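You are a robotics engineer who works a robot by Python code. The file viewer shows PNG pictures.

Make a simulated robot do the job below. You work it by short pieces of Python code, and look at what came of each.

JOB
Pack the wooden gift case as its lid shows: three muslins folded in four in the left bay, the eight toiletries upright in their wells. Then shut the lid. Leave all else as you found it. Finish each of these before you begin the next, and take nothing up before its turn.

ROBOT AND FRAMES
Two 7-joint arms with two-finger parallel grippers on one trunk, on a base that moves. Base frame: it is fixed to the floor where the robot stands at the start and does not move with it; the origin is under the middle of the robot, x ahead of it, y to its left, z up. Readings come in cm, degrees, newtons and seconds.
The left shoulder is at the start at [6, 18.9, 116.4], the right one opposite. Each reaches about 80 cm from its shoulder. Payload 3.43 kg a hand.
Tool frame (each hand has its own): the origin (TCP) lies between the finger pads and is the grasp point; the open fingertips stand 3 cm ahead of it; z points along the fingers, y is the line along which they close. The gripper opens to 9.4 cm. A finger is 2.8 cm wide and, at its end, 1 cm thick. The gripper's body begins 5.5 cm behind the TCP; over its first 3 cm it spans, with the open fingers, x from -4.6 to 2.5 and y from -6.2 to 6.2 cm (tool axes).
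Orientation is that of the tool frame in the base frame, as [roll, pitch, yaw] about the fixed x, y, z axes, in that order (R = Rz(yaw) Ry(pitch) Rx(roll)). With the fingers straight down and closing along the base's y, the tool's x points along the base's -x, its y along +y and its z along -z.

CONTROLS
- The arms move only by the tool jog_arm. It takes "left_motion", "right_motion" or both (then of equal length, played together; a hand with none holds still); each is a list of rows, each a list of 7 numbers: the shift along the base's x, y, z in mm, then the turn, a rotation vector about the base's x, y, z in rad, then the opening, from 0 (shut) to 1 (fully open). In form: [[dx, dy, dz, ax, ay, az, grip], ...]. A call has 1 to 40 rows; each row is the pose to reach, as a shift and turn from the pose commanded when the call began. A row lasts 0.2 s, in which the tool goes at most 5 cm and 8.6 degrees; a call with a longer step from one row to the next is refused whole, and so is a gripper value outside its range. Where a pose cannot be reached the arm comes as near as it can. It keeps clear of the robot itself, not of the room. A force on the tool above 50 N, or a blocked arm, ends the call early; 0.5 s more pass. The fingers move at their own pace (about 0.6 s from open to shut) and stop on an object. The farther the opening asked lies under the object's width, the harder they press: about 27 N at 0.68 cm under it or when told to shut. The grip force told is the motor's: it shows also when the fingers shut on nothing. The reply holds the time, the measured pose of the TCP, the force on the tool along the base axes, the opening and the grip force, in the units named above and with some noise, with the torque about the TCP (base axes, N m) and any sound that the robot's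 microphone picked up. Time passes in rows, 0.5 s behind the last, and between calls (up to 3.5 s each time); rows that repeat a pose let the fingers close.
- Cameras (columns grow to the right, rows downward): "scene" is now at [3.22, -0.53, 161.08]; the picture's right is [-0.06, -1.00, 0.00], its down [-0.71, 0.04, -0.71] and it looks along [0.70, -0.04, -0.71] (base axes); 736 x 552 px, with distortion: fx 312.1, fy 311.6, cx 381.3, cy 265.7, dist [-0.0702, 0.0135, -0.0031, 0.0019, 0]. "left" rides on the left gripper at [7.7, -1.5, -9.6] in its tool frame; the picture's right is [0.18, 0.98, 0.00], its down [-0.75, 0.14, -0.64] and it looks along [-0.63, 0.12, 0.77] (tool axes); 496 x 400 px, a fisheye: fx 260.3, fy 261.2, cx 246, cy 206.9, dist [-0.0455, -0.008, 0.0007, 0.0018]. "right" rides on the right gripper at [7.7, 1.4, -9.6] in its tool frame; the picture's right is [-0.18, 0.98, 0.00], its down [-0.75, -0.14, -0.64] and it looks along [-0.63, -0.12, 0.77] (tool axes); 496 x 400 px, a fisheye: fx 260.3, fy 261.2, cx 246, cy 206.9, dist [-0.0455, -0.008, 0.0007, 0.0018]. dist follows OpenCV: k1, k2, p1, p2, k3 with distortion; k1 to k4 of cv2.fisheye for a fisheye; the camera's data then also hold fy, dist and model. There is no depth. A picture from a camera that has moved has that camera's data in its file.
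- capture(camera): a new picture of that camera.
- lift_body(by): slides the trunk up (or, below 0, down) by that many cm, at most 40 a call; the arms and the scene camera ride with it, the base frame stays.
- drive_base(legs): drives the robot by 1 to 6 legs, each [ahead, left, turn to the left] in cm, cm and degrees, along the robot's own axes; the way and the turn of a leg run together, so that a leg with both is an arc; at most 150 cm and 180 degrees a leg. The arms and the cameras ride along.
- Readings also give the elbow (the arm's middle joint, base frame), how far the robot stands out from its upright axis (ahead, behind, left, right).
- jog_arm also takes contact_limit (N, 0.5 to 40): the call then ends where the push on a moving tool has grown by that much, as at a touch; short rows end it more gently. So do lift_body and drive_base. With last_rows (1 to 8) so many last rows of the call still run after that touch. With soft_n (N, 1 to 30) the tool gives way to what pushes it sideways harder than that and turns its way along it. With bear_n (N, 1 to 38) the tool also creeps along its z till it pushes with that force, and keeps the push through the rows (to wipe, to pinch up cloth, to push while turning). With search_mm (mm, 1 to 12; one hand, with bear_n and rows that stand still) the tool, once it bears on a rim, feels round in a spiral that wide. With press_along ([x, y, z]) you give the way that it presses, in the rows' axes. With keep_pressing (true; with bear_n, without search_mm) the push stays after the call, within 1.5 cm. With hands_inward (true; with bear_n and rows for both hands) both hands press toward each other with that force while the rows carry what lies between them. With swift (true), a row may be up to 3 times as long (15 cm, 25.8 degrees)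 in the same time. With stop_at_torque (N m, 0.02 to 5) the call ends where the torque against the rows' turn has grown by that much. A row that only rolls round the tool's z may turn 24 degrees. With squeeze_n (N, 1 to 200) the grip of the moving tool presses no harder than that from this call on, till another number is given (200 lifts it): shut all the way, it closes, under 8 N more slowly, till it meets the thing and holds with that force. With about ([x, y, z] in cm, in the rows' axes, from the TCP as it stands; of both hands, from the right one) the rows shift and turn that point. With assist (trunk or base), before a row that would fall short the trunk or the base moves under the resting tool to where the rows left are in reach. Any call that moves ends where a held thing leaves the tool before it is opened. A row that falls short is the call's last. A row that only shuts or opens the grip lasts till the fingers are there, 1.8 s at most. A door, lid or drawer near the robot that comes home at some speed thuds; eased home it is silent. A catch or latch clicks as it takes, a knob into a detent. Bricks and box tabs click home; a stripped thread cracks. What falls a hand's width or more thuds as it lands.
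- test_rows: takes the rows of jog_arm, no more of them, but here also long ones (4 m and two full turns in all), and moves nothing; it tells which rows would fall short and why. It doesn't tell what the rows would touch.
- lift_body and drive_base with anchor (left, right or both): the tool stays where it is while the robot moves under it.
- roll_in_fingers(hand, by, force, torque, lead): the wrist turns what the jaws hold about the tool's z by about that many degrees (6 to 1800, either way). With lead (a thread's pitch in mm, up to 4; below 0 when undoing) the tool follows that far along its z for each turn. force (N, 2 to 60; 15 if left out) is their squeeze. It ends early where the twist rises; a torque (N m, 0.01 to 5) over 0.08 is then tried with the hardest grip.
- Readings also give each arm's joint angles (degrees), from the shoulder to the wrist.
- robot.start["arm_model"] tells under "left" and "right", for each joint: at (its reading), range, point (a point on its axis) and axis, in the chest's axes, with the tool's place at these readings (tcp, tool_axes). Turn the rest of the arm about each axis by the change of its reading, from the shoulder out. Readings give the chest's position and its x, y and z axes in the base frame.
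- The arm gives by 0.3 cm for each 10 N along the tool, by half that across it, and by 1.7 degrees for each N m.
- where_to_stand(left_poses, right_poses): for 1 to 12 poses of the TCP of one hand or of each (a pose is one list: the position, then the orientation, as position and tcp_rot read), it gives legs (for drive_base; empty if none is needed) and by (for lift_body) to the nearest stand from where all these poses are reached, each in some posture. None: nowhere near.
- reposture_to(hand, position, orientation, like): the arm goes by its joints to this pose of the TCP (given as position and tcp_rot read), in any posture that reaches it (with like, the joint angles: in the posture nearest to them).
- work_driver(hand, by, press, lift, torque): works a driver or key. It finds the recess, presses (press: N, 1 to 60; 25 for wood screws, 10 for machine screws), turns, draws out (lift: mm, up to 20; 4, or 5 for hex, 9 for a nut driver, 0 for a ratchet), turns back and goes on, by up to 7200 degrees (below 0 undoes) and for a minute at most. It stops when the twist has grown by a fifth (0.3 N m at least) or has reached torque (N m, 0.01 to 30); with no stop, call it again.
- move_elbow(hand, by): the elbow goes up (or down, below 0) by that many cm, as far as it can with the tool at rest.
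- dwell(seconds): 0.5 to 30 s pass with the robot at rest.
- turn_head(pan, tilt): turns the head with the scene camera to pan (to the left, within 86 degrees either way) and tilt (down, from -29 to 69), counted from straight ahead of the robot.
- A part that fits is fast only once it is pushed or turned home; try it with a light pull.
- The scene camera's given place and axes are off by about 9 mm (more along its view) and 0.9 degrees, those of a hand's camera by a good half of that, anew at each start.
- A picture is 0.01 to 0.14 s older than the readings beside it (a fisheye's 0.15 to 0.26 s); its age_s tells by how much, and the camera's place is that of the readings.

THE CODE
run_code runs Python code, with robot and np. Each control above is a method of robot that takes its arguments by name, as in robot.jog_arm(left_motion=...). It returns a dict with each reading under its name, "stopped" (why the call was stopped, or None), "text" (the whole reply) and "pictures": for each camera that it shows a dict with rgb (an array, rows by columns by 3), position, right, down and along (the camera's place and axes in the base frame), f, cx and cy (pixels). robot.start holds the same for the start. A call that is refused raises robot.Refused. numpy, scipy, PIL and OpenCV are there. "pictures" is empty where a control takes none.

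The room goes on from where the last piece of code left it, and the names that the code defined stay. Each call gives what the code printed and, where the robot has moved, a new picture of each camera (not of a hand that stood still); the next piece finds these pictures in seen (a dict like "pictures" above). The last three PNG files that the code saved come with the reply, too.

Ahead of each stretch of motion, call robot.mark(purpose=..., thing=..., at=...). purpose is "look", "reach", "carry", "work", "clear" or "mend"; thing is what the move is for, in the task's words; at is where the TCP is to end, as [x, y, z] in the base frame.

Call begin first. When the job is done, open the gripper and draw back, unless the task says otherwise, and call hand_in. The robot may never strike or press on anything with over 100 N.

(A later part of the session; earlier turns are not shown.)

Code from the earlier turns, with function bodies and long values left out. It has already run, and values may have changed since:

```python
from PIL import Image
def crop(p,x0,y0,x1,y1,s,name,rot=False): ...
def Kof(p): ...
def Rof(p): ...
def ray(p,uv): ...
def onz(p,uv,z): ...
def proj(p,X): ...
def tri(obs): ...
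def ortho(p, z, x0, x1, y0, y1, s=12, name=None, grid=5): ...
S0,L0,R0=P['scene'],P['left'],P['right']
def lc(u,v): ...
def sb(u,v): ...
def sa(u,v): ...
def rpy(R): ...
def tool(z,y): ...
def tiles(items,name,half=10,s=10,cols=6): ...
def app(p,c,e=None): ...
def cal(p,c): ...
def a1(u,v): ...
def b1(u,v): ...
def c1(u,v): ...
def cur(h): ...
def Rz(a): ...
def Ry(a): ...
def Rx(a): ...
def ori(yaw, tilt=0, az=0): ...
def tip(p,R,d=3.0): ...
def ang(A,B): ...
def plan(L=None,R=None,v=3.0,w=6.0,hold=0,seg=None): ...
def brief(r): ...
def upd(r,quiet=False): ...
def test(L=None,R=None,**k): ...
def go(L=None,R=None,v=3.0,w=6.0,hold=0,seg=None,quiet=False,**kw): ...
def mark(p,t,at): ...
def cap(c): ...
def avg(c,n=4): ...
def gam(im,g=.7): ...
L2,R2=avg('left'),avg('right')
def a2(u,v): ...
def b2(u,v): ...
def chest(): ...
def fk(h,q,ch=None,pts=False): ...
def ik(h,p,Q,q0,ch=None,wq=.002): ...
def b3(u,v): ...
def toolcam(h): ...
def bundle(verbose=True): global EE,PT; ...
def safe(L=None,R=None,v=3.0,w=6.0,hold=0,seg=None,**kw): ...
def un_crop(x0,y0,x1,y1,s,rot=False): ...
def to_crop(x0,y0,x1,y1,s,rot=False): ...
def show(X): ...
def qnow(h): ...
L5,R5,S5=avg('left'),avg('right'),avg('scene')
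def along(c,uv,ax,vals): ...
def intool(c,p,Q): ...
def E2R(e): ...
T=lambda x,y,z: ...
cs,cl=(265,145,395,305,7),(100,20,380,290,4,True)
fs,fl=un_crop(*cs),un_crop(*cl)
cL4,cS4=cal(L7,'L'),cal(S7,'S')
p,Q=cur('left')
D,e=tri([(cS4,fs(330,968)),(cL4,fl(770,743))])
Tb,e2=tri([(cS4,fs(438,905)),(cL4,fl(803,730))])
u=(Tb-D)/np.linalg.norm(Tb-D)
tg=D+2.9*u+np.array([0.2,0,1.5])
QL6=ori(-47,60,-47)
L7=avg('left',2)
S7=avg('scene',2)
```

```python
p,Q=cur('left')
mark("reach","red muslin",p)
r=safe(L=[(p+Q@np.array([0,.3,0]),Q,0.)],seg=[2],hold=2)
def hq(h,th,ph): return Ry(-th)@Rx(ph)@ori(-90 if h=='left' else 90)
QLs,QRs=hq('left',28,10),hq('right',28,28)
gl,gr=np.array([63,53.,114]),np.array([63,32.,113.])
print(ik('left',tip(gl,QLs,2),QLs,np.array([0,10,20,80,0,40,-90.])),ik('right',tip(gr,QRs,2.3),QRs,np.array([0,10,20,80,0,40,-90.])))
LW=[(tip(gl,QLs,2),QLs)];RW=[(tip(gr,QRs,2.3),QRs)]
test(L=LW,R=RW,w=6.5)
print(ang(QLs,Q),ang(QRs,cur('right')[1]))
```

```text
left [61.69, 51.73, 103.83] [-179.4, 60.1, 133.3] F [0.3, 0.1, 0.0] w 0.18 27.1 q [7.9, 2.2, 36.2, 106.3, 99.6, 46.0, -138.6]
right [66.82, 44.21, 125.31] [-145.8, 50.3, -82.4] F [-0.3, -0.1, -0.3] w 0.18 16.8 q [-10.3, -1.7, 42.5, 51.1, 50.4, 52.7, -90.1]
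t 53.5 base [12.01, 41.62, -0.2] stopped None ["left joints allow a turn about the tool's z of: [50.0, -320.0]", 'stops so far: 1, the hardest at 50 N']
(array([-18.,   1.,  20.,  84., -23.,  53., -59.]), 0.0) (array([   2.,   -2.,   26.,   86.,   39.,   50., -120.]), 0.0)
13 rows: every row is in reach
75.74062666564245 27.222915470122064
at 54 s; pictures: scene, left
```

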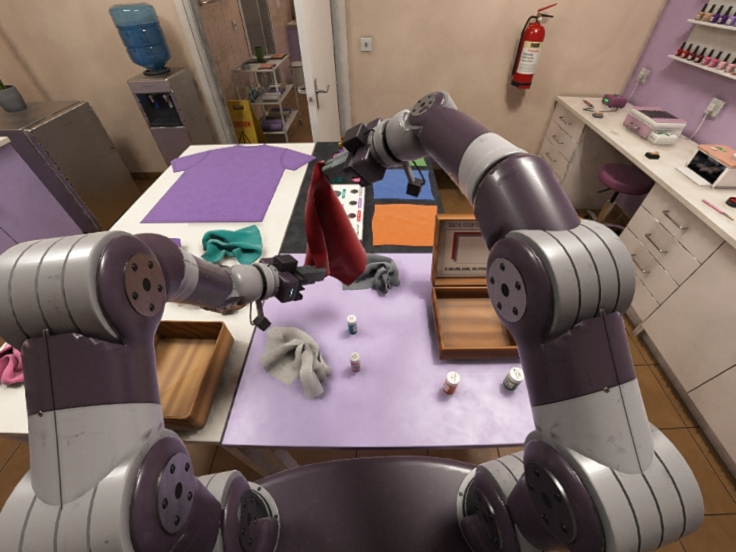

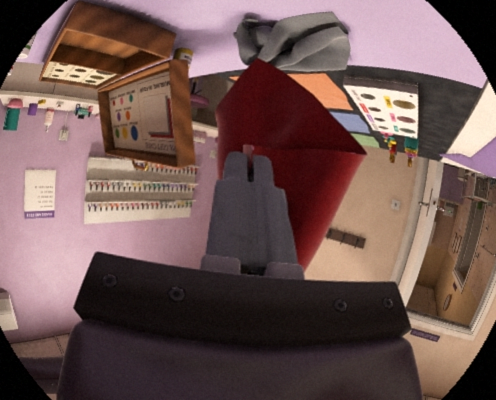

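```python
mark("work","red muslin",LW[0][0])
r=safe(L=LW,R=RW,w=6,hold=1)
S8=avg('scene',3)
cs=(260,160,460,330,6)
crop(gam(S8['rgb'],.7),*cs,'a.png')
```

```text
left [62.05, 52.56, 115.73] [151.7, -8.8, 94.5] F [0.4, -0.1, -0.6] w 0.18 27.0 q [-18.2, 6.1, 9.8, 91.2, -23.4, 51.5, -57.8]
right [62.01, 30.86, 114.83] [-149.1, 24.3, -75.9] F [0.0, 0.0, 0.1] w 0.18 17.2 q [2.1, -3.9, 29.8, 83.9, 38.9, 50.7, -119.8]
t 57.1 base [12.01, 41.62, -0.2] stopped None ["left joints allow a turn about the tool's z of: [110.0, -230.0]", "right joints allow a turn about the tool's z of: [290.0, -50.0]", 'stops so far: 1, the hardest at 50 N']
at 57 s; pictures: scene, right, left, a.png
```

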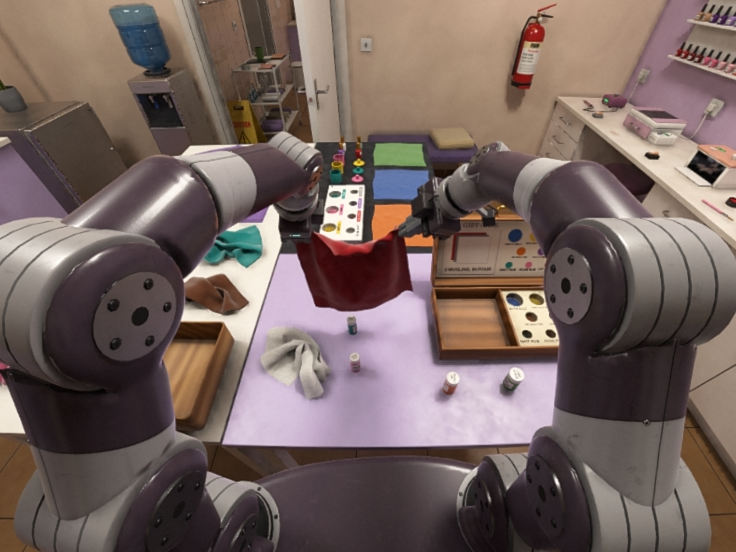

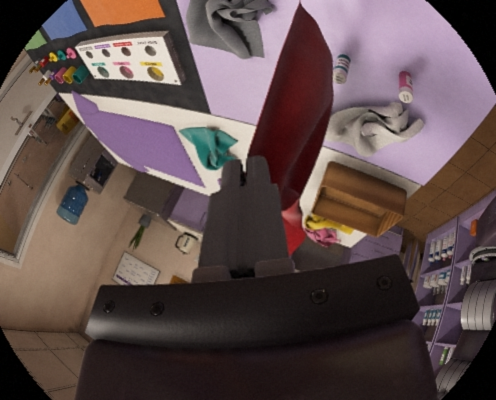

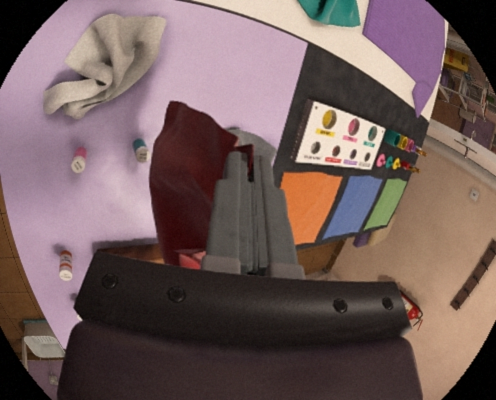

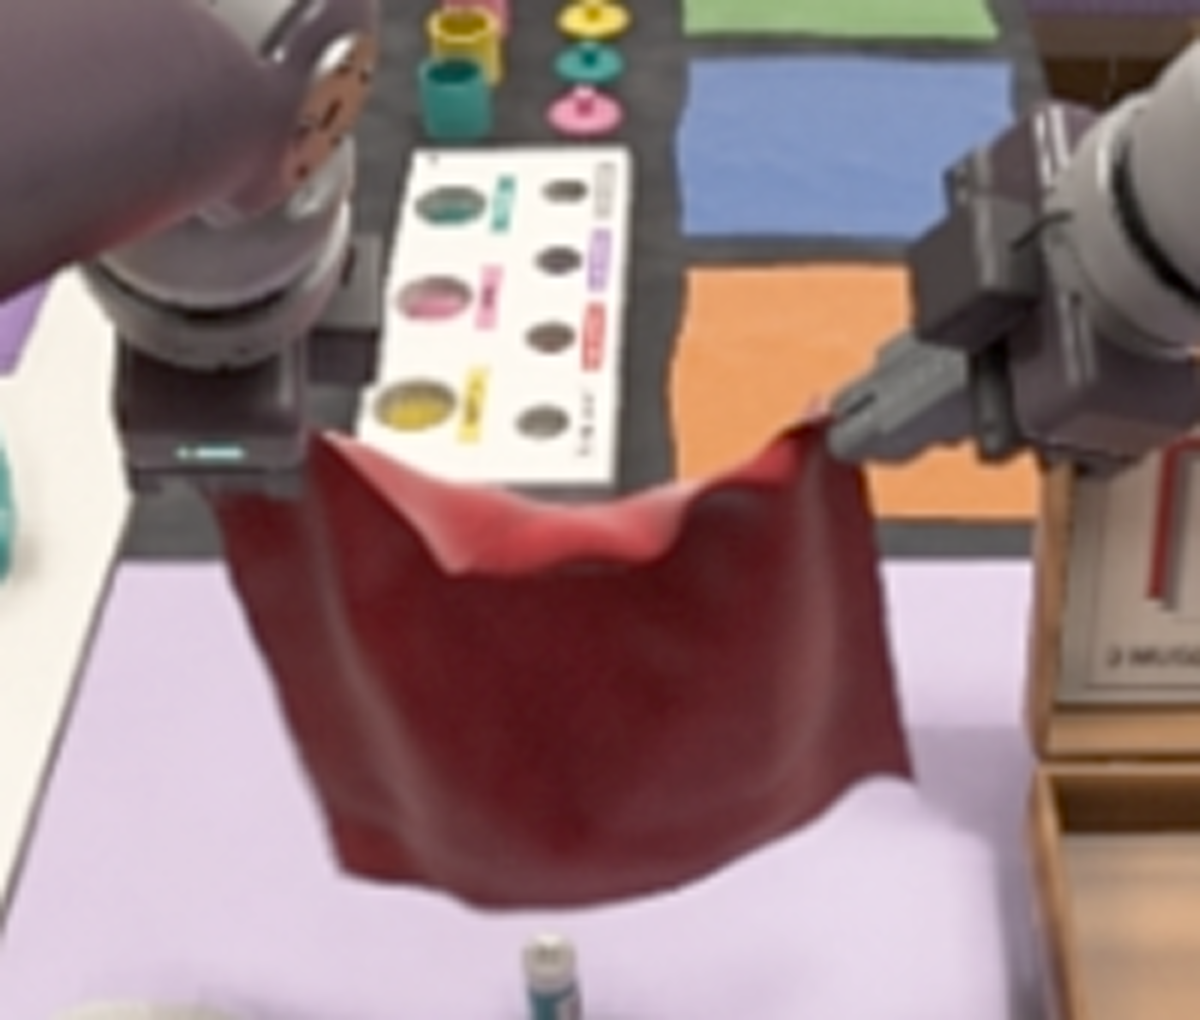

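```python
pl,Ql=cur('left');p,Q=cur('right')
mark("work","red muslin",pl+[0,2,0])
r=go(L=[(pl+[0,2.5,0],Ql)],R=[(p+[0,-2.5,0],Q)],v=.35,contact_limit=2.5)
L8,R8,S8=avg('left',2),avg('right',2),avg('scene',3)
crop(gam(S8['rgb'],.7),*cs,'a.png')
```

```text
left [62.07, 55.05, 115.73] [151.7, -8.8, 94.5] F [0.3, -0.6, -0.2] w 0.18 26.6 q [-14.4, 3.6, 12.3, 91.6, -21.8, 49.7, -62.1]
right [62.02, 28.39, 114.83] [-149.1, 24.4, -75.9] F [-0.2, 0.1, -0.4] w 0.18 17.5 q [6.1, -1.6, 26.1, 86.1, 40.3, 52.5, -124.3]
t 59.2 base [12.01, 41.62, -0.2] stopped None ["left joints allow a turn about the tool's z of: [110.0, -230.0]", "right joints allow a turn about the tool's z of: [300.0, -50.0]", 'stops so far: 1, the hardest at 50 N']
at 59 s; pictures: scene, right, left, a.png
```

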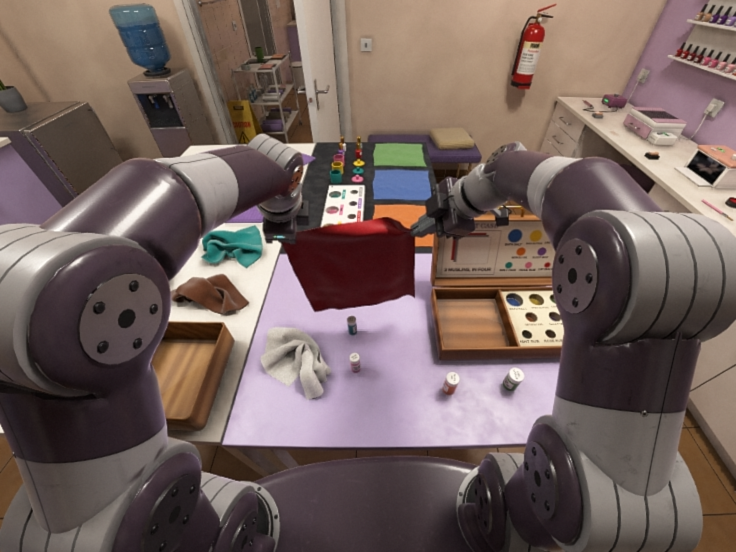

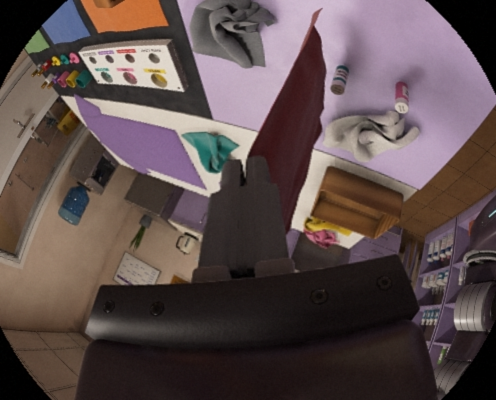

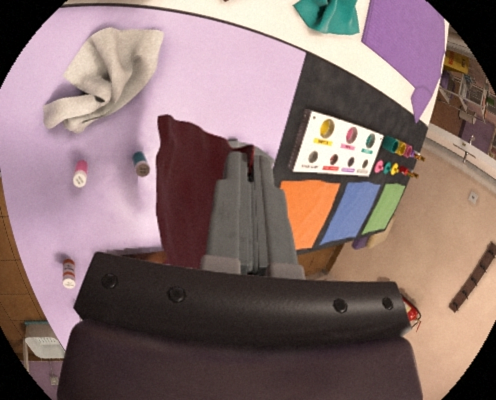

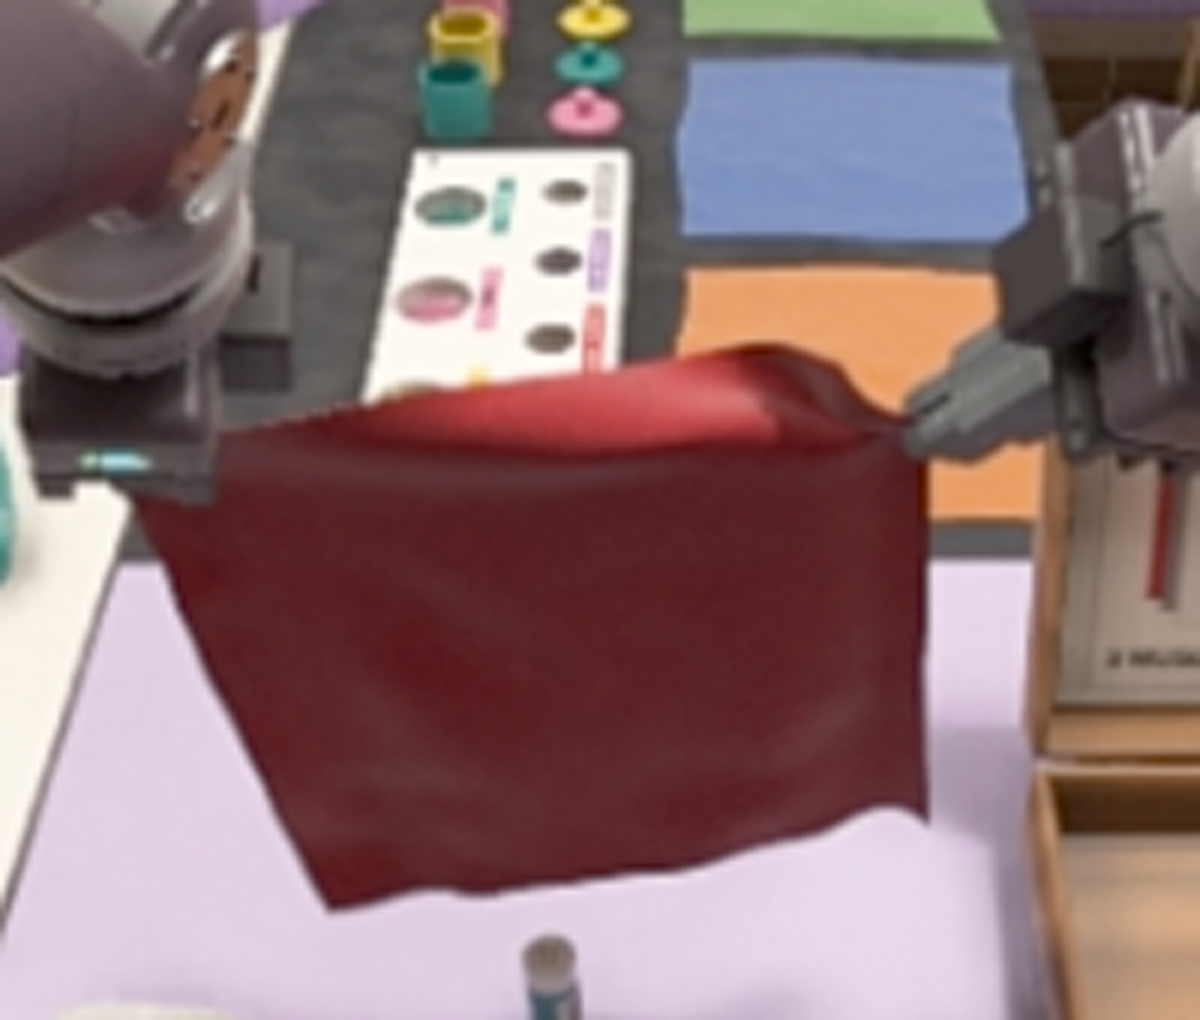

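```python
L8,R8,S8=avg('left',2),avg('right',2),avg('scene',3)
cL4,cR4,cS4=cal(L8,'L'),cal(R8,'R'),cal(S8,'S')
cl,cr=(140,100,290,280,6),(230,0,350,240,5)
crop(gam(S8['rgb'],.7),*cs,'a.png');crop(gam(L8['rgb'],.6),*cl,'b.png');crop(gam(R8['rgb'],.6),*cr,'c.png')
fs,fr,fl=un_crop(*cs),un_crop(*cr),un_crop(*cl);ts,tr,tl=to_crop(*cs),to_crop(*cr),to_crop(*cl)
print(tri([(cS4,fs(330,912)),(cL4,(158,115))]),tri([(cS4,fs(930,826)),(cR4,(322,8))]))
for h in ('left','right'):
    p,Q=cur(h);print(h,p+3*Q[:,2])
```

```text
(array([63.69, 53.47, 87.71]), [array([ 0.2, -0.2]), array([-0.3, -0.4])]) (array([63.03, 28.13, 91.96]), [array([-0., -0.]), array([ 0.1, -0.1])])
left [ 63.45617481  55.56444558 113.11966187]
right [ 63.25514493  29.79669188 112.48572293]
at 61 s; pictures: a.png, b.png, c.png
```

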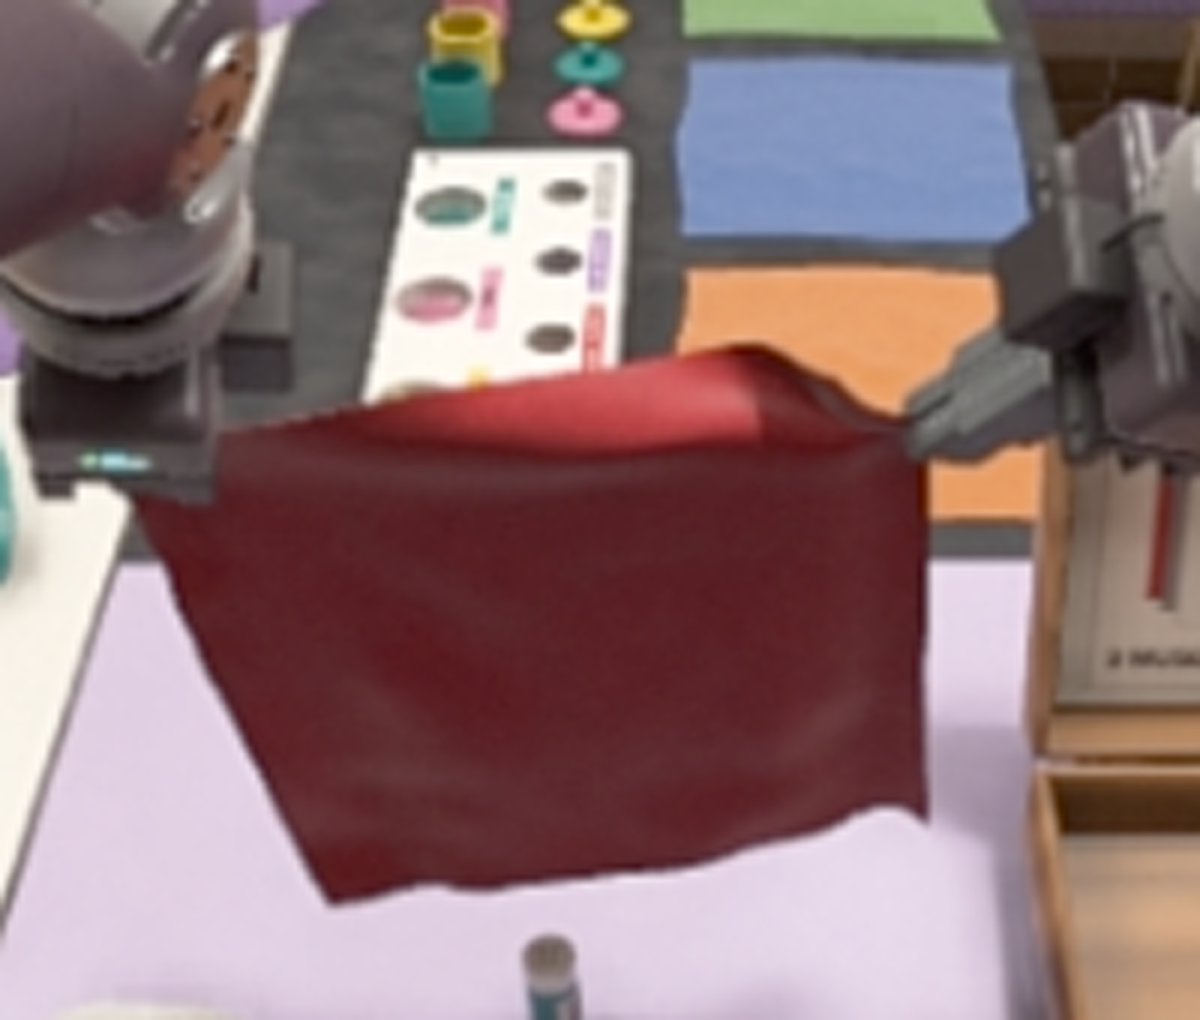

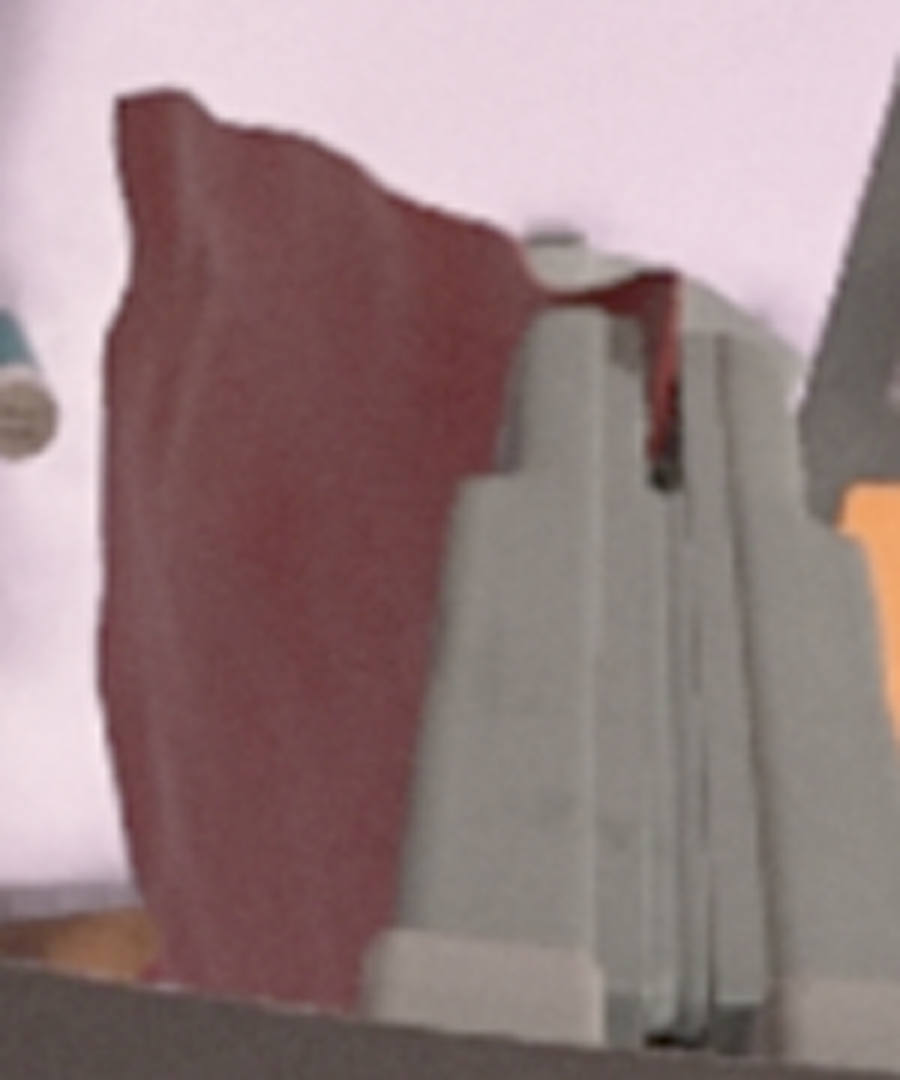

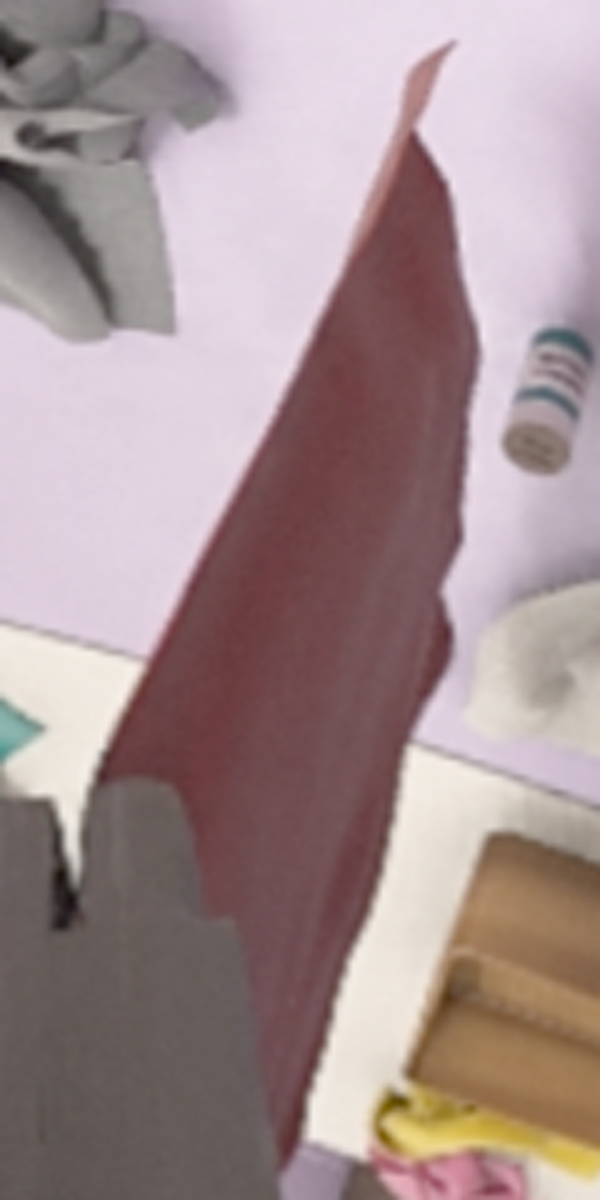

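```python
def floorview(p,name=None):
    im=ortho(p,0,-160,60,-100,180,2,None,20)
    xs=np.arange(60,-160,-.5);ys=np.arange(180,-100,-.5);Y,X=np.meshgrid(ys,xs)
    return im
ims=[floorview(cal(p,c)) for p,c in ((R8,'R'),(L8,'L'),(R0,'R'),(L5,'L'),(R2,'R'),(L2,'L'))]
Image.fromarray(np.vstack([np.hstack(ims[:2]),np.hstack(ims[2:4]),np.hstack(ims[4:])])).save('a.png')
crop(gam(R8['rgb'],.6),330,60,496,400,3,'b.png')
```

```text
at 61 s; pictures: a.png, b.png
```

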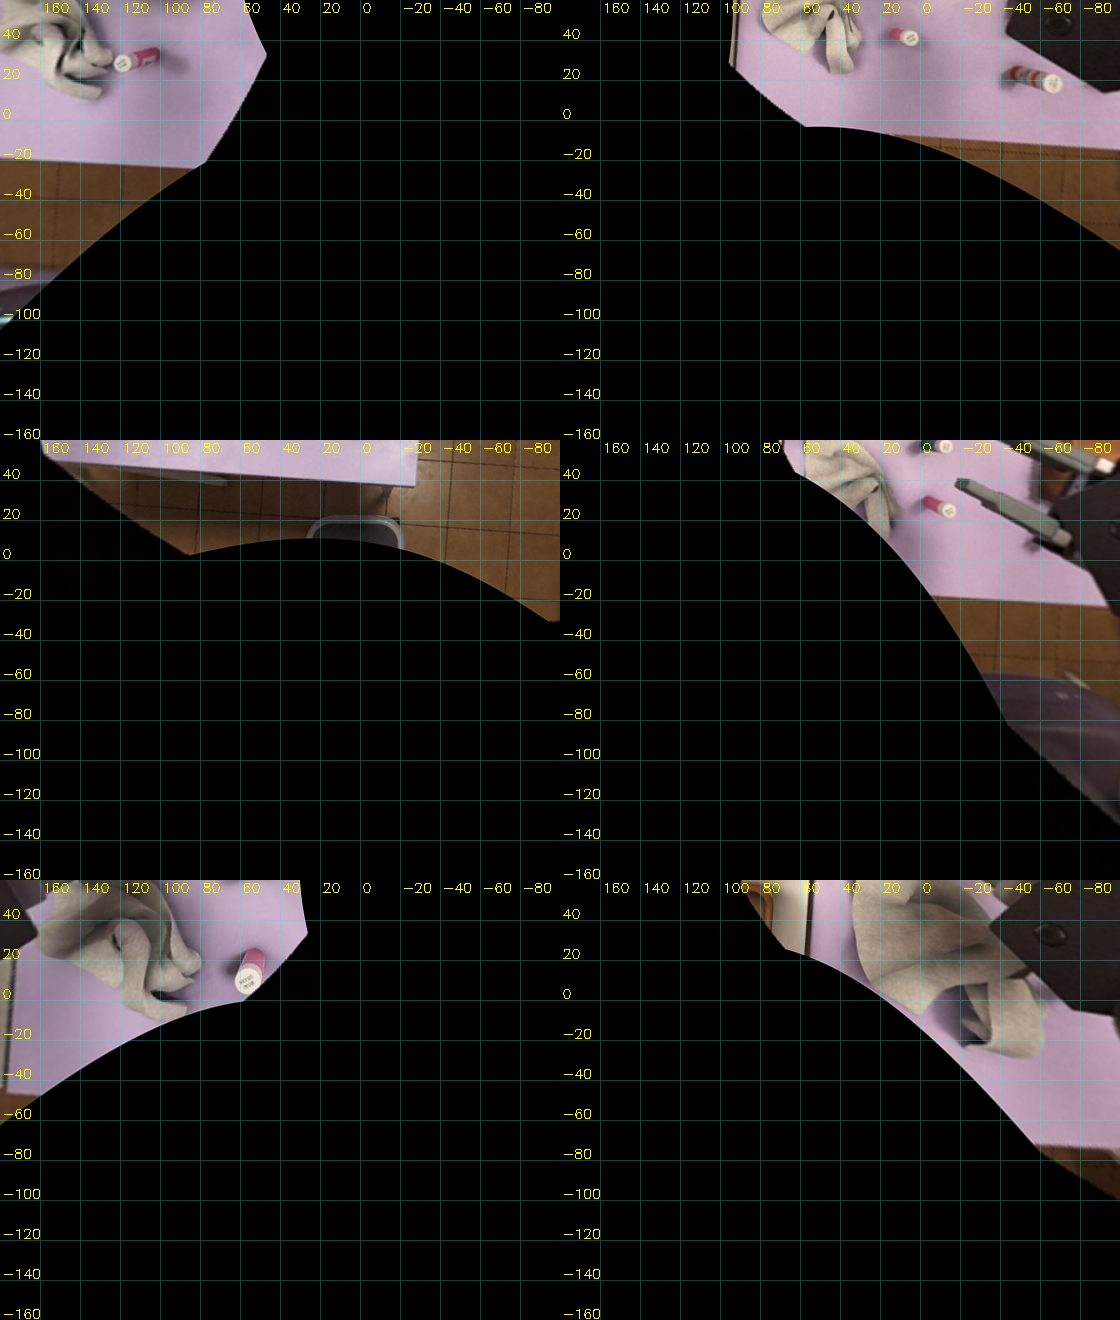

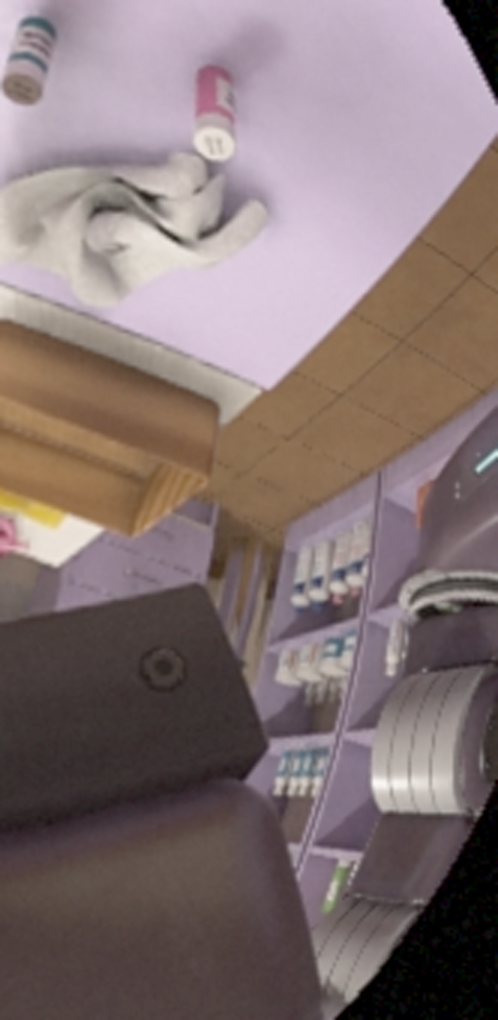

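```python
U=np.array([.9974,-.0715,0]);V=np.array([.0715,.9974,0]);E0=PT['tFR'].copy();E0[2]=80
def tb(u,v,z): return E0+u*U+v*V+[0,0,z]
def tbi(X): X=np.array(X)-E0;return np.array([X@U,X@V,X[...,2]]).T.round(1)
print('neroli',tbi(PT['neroli']),'rose',tbi(PT['rose']),'white',tbi([[44.5,52,80],[44.5,55,80],[46,51.3,80],[49,50.3,80]]))
TY=Rz(-4.1)
def hq(h,th,ph): return TY@Ry(-th)@Rx(ph)@ori(-90 if h=='left' else 90)
vl,vr=68.6,43.3
pathL=[(-3,21,25),(8,21,20),(14,14,18),(10,12,25),(5,8,32),(0,2.3,36)]
pathR=[(-3,16.2,25),(8,16,20),(13,8.5,18),(10.5,7,25),(7,5,32),(4.7,2.5,36)]
c,C=chest()
for bx in (-12,-18,-24):
  for dz in (0,-8):
    ch=(c+[bx-12,-2,dz],C);print('base',bx,dz)
    for h,pa,vv,ph in (('left',pathL,vl,8),('right',pathR,vr,22)):
        q=qnow(h);o=[]
        for u,z,th in pa:
            Q=hq(h,th,ph);q,e=ik(h,tip(tb(u,vv,z),Q),Q,q,ch);o.append((q[4:].tolist(),e))
        print('  ',h,o)
```

```text
neroli [12.4 39.5  6.2] rose [17.9 61.7  5.9] white [[10.8 69.5  0. ]
 [10.6 72.5  0. ]
 [12.3 69.   0. ]
 [15.4 68.2  0. ]]
base -12 0
   left [([-31.0, 28.0, -49.0], 0.0), ([-18.0, 40.0, -66.0], 0.0), ([-17.0, 39.0, -68.0], 0.0), ([-33.0, 23.0, -50.0], 0.0), ([-60.0, 17.0, -20.0], 0.0), ([-107.0, 18.0, 31.0], 0.01)]
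   right [([62.0, 26.0, -150.0], 0.0), ([43.0, 34.0, -128.0], 0.0), ([44.0, 33.0, -130.0], 0.0), ([63.0, 25.0, -151.0], 0.0), ([82.0, 23.0, -172.0], 0.0), ([82.0, 22.0, -172.0], 2.42)]
base -12 -8
   left [([-21.0, 43.0, -60.0], 0.0), ([-14.0, 53.0, -72.0], 0.0), ([-14.0, 51.0, -73.0], 0.0), ([-23.0, 33.0, -61.0], 0.0), ([-48.0, 19.0, -33.0], 0.0), ([-93.0, 17.0, 16.0], 0.01)]
   right [([42.0, 34.0, -128.0], 0.0), ([33.0, 43.0, -116.0], 0.0), ([36.0, 40.0, -119.0], 0.0), ([51.0, 29.0, -137.0], 0.0), ([72.0, 24.0, -161.0], 0.0), ([82.0, 23.0, -172.0], 0.69)]
base -18 0
   left [([-26.0, 30.0, -56.0], 0.0), ([-15.0, 46.0, -71.0], 0.0), ([-14.0, 49.0, -74.0], 0.0), ([-25.0, 28.0, -60.0], 0.0), ([-52.0, 17.0, -31.0], 0.0), ([-82.0, 15.0, 2.0], 0.0)]
   right [([54.0, 28.0, -140.0], 0.0), ([36.0, 39.0, -119.0], 0.0), ([35.0, 40.0, -118.0], 0.0), ([51.0, 29.0, -137.0], 0.0), ([72.0, 23.0, -160.0], 0.0), ([83.0, 22.0, -172.0], 0.03)]
base -18 -8
   left [([-19.0, 43.0, -65.0], 0.0), ([-13.0, 55.0, -75.0], 0.77), ([-12.0, 55.0, -76.0], 1.04), ([-19.0, 37.0, -67.0], 0.0), ([-49.0, 18.0, -34.0], 0.0), ([-77.0, 15.0, -3.0], 0.0)]
   right [([39.0, 36.0, -123.0], 0.0), ([30.0, 49.0, -111.0], 0.0), ([30.0, 48.0, -111.0], 0.0), ([42.0, 34.0, -127.0], 0.0), ([62.0, 25.0, -149.0], 0.0), ([77.0, 23.0, -165.0], 0.0)]
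base -24 0
   left [([-22.0, 33.0, -63.0], 0.0), ([-13.0, 55.0, -76.0], 0.0), ([-12.0, 55.0, -78.0], 1.76), ([-19.0, 36.0, -68.0], 0.0), ([-50.0, 16.0, -34.0], 0.0), ([-74.0, 14.0, -8.0], 0.0)]
   right [([49.0, 29.0, -134.0], 0.0), ([31.0, 46.0, -112.0], 0.0), ([29.0, 50.0, -109.0], 0.0), ([41.0, 34.0, -125.0], 0.0), ([62.0, 25.0, -149.0], 0.0), ([76.0, 22.0, -164.0], 0.0)]
base -24 -8
   left [([-16.0, 46.0, -70.0], 0.0), ([-12.0, 55.0, -77.0], 2.86), ([-11.0, 55.0, -79.0], 3.92), ([-15.0, 47.0, -73.0], 0.0), ([-35.0, 22.0, -50.0], 0.0), ([-67.0, 15.0, -16.0], 0.0)]
   right [([36.0, 38.0, -119.0], 0.0), ([27.0, 55.0, -106.0], 0.0), ([27.0, 55.0, -105.0], 0.38), ([37.0, 38.0, -121.0], 0.0), ([64.0, 24.0, -152.0], 0.0), ([83.0, 22.0, -172.0], 0.0)]
at 61 s; pictures: none, as the robot has not moved
```

```python
QLs,QRs=hq('left',27,8),hq('right',27,22)
off=np.array([30,2,0.])
gl,gr=tb(-2.5,68.5,37.3)+off,tb(-2.5,43.4,32.5)+off
print(gl,gr,np.linalg.norm(gl-gr))
mark("carry","red muslin",tip(tb(-2.5,68.5,21),QLs))
r=safe(L=[(tip(gl,QLs),QLs)],R=[(tip(gr,QRs),QRs)],v=1.5,w=3)
upd(robot.drive_base(legs=[[-30,-2,0]]))
```

```text
[ 61.18311094  53.89966699 117.3       ] [ 59.38846094  28.86492699 112.5       ] 25.553844632268156
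left [59.85, 53.64, 119.93] [152.4, -7.0, 89.4] F [0.4, -0.4, -0.5] w 0.18 27.1 q [-15.5, -0.5, 10.8, 89.8, -16.0, 55.5, -70.2]
right [57.98, 27.79, 114.89] [-151.1, 19.3, -83.9] F [0.0, 0.3, -0.2] w 0.18 17.9 q [3.4, -9.8, 23.7, 97.9, 31.2, 45.4, -112.6]
t 62.0 base [12.01, 41.62, -0.2] stopped None ["left joints allow a turn about the tool's z of: [100.0, -240.0]", "right joints allow a turn about the tool's z of: [280.0, -60.0]", 'stops so far: 1, the hardest at 50 N']
left [30.04, 51.9, 120.0] [152.4, -7.0, 89.4] F [0.1, -0.1, -0.3] w 0.18 27.1 q [-15.5, -0.5, 10.8, 89.8, -16.0, 55.5, -70.1]
right [28.23, 26.11, 115.0] [-150.7, 19.3, -83.8] F [-0.1, -0.1, -0.6] w 0.18 17.2 q [3.3, -10.0, 23.8, 98.0, 31.4, 45.0, -112.8]
t 64.5 base [-17.81, 39.63, -0.4] stopped None ['stops so far: 1, the hardest at 50 N']
at 64 s; pictures: scene, right, left
```

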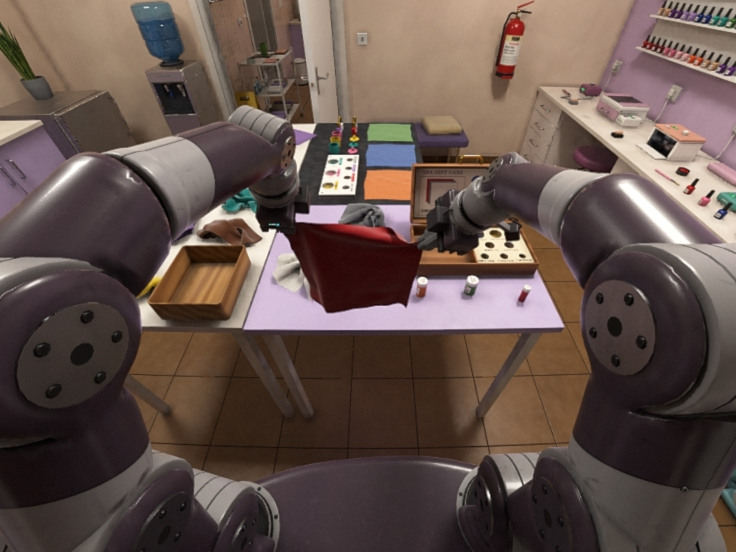

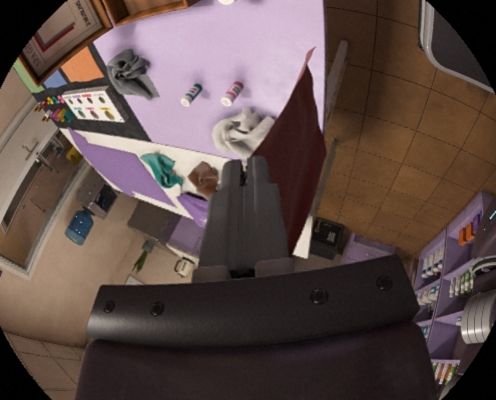

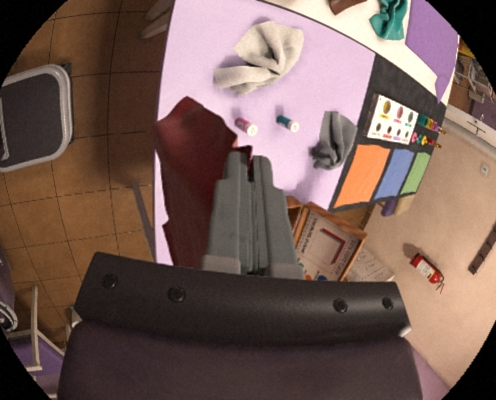

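```python
L8,R8,S8=avg('left',2),avg('right',2),avg('scene',3)
cL4,cR4,cS4=cal(L8,'L'),cal(R8,'R'),cal(S8,'S')
cs,cl,cr=(270,200,450,340,6),(140,80,290,280,5),(230,30,350,270,4)
crop(gam(S8['rgb'],.7),*cs,'a.png');crop(gam(L8['rgb'],.6),*cl,'b.png');crop(gam(R8['rgb'],.6),*cr,'c.png')
fs,fr,fl=un_crop(*cs),un_crop(*cr),un_crop(*cl);ts,tr,tl=to_crop(*cs),to_crop(*cr),to_crop(*cl)
print([proj(cS4,PT[k]).round(1) for k in ('tFR','tFL','lime','lip')])
def tips():
    for h in ('left','right'):
        p,Q=cur(h);print(h,'tip',tbi(p+3*Q[:,2]))
tips()
```

```text
[array([564.3, 326.8]), array([242.7, 329.1]), array([472.9, 279.3]), array([527.7, 286.6])]
left tip [-2.3 68.8 37.4]
right tip [-2.3 43.7 32.5]
at 67 s; pictures: a.png, b.png, c.png
```

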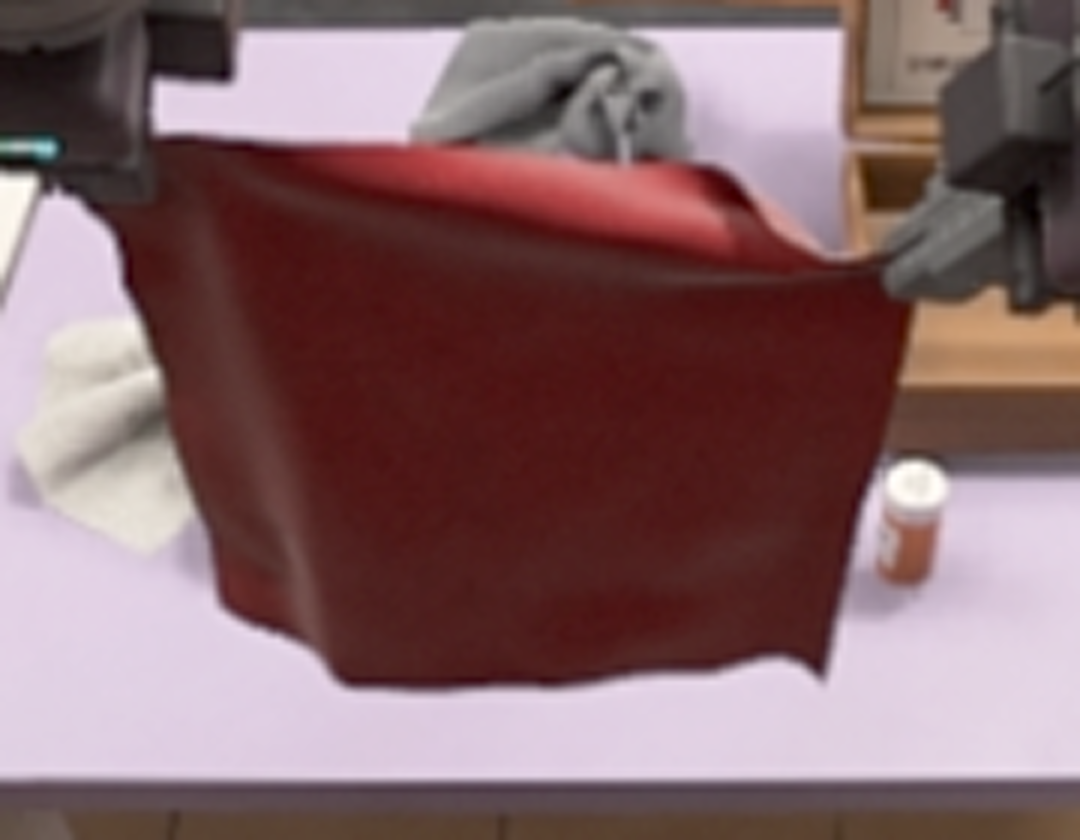

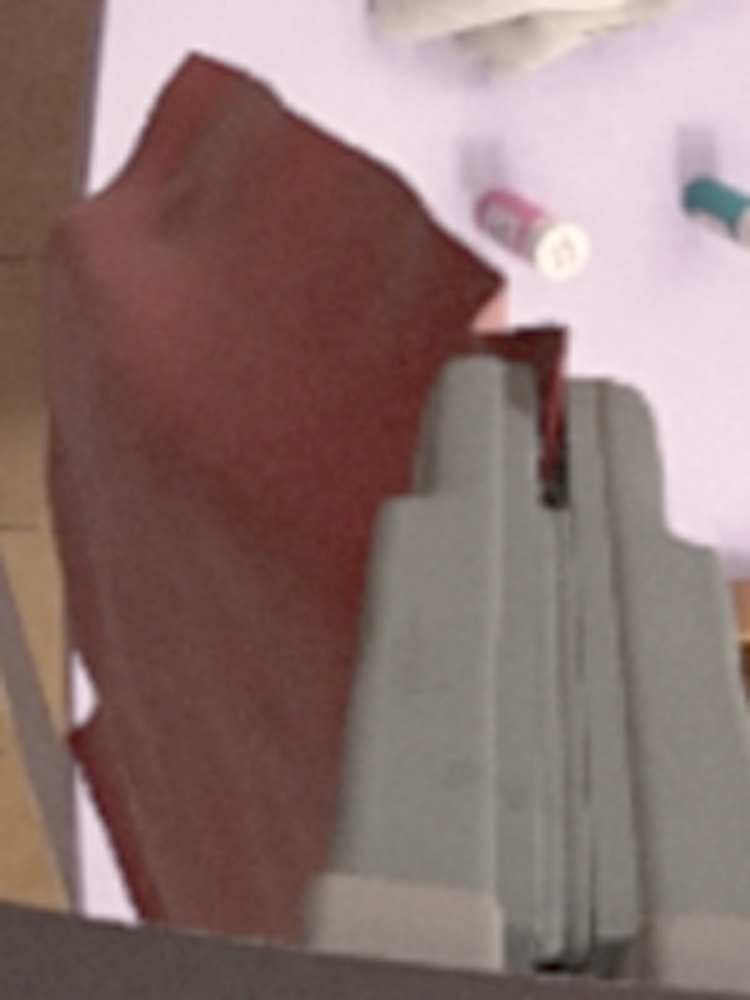

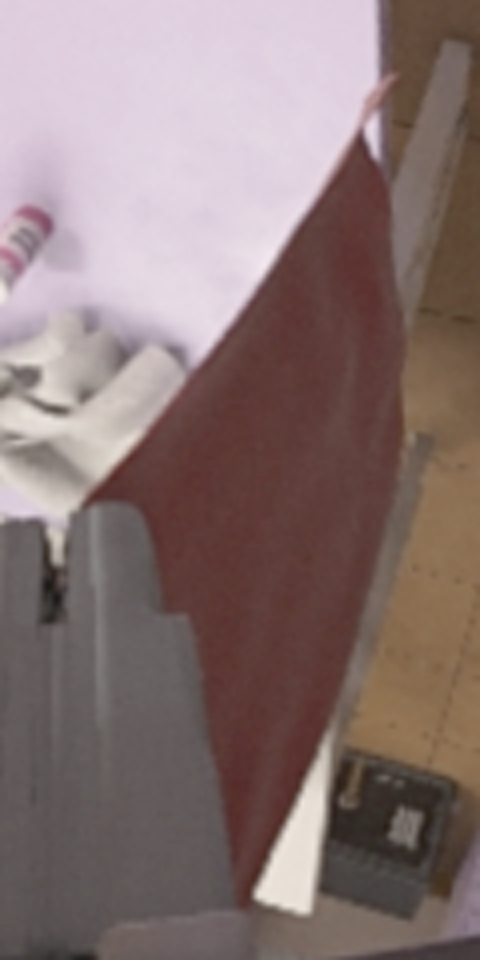

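```python
for o in ([(cS4,fs(220,605)),(cL4,fl(195,52))],[(cS4,fs(825,688)),(cR4,fr(400,73))],[(cS4,fs(345,686)),(cL4,fl(50,235))]):
    X,e=tri(o);print(tbi(X),e)
def both(u,zl,zr,th,ur=None,vl=68.9,vr=43.3,phl=8,phr=22,g=None):
    Ql,Qr=hq('left',th,phl),hq('right',th,phr)
    return (tip(tb(u,vl,zl),Ql),Ql,g),(tip(tb(u if ur is None else ur,vr,zr),Qr),Qr,g)
W=[both(-7,29,24.3,26),both(-6,21.5,16.8,25),both(2,21.7,17,23),both(8,20.3,15.2,22)]
LW,RW=[list(x) for x in zip(*W)]
test(L=LW,R=RW,v=2)
```

```text
[ 0.2 69.8 12.7] [array([ 0.3, -0.3]), array([-0.4, -0.6])]
[-3.5 45.4 11.9] [array([-0.1, -0.2]), array([ 0.3, -0.3])]
[-3.5 64.3 12.2] [array([ 0.4, -0.4]), array([-0.5, -0.7])]
17 rows: every row is in reach
at 67 s; pictures: scene
```

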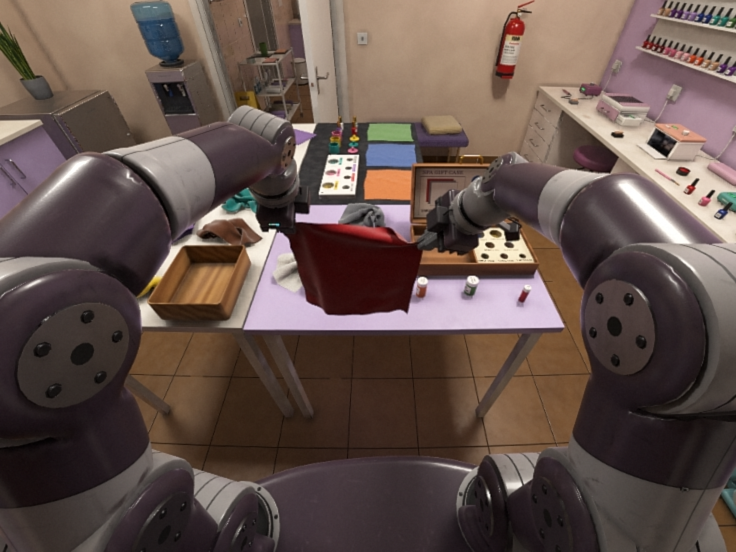

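```python
W=[both(-7,28,23.4,26),both(-6,20,15.5,25),both(2,20,15.4,23),both(9,18,13.2,22)]
LW,RW=[list(x) for x in zip(*W)]
mark("work","red muslin",LW[-1][0])
r=safe(L=LW,R=RW,v=1.7)
def look3(n=2):
    global L8,R8,S8,cL4,cR4,cS4
    L8,R8,S8=avg('left',n),avg('right',n),avg('scene',n)
    cL4,cR4,cS4=cal(L8,'L'),cal(R8,'R'),cal(S8,'S')
look3()
cs=(270,220,450,360,6)
crop(gam(S8['rgb'],.7),*cs,'a.png');tips()
```

```text
left [41.62, 51.19, 100.7] [157.8, -7.4, 89.1] F [0.3, -0.9, -0.6] w 0.18 27.5 q [-12.1, 28.7, 17.3, 75.9, -18.0, 38.7, -67.7]
right [39.8, 24.87, 95.72] [-156.4, 20.4, -85.6] F [0.1, 0.5, -0.1] w 0.18 18.0 q [4.0, 22.3, 35.3, 74.0, 42.5, 33.9, -127.5]
t 71.9 base [-17.81, 39.63, -0.4] stopped None ["left joints allow a turn about the tool's z of: [100.0, -240.0]", "right joints allow a turn about the tool's z of: [300.0, -40.0]", 'stops so far: 1, the hardest at 50 N']
left tip [ 9.1 69.  17.9]
right tip [ 9.1 43.3 13.1]
at 72 s; pictures: scene, right, left, a.png
```

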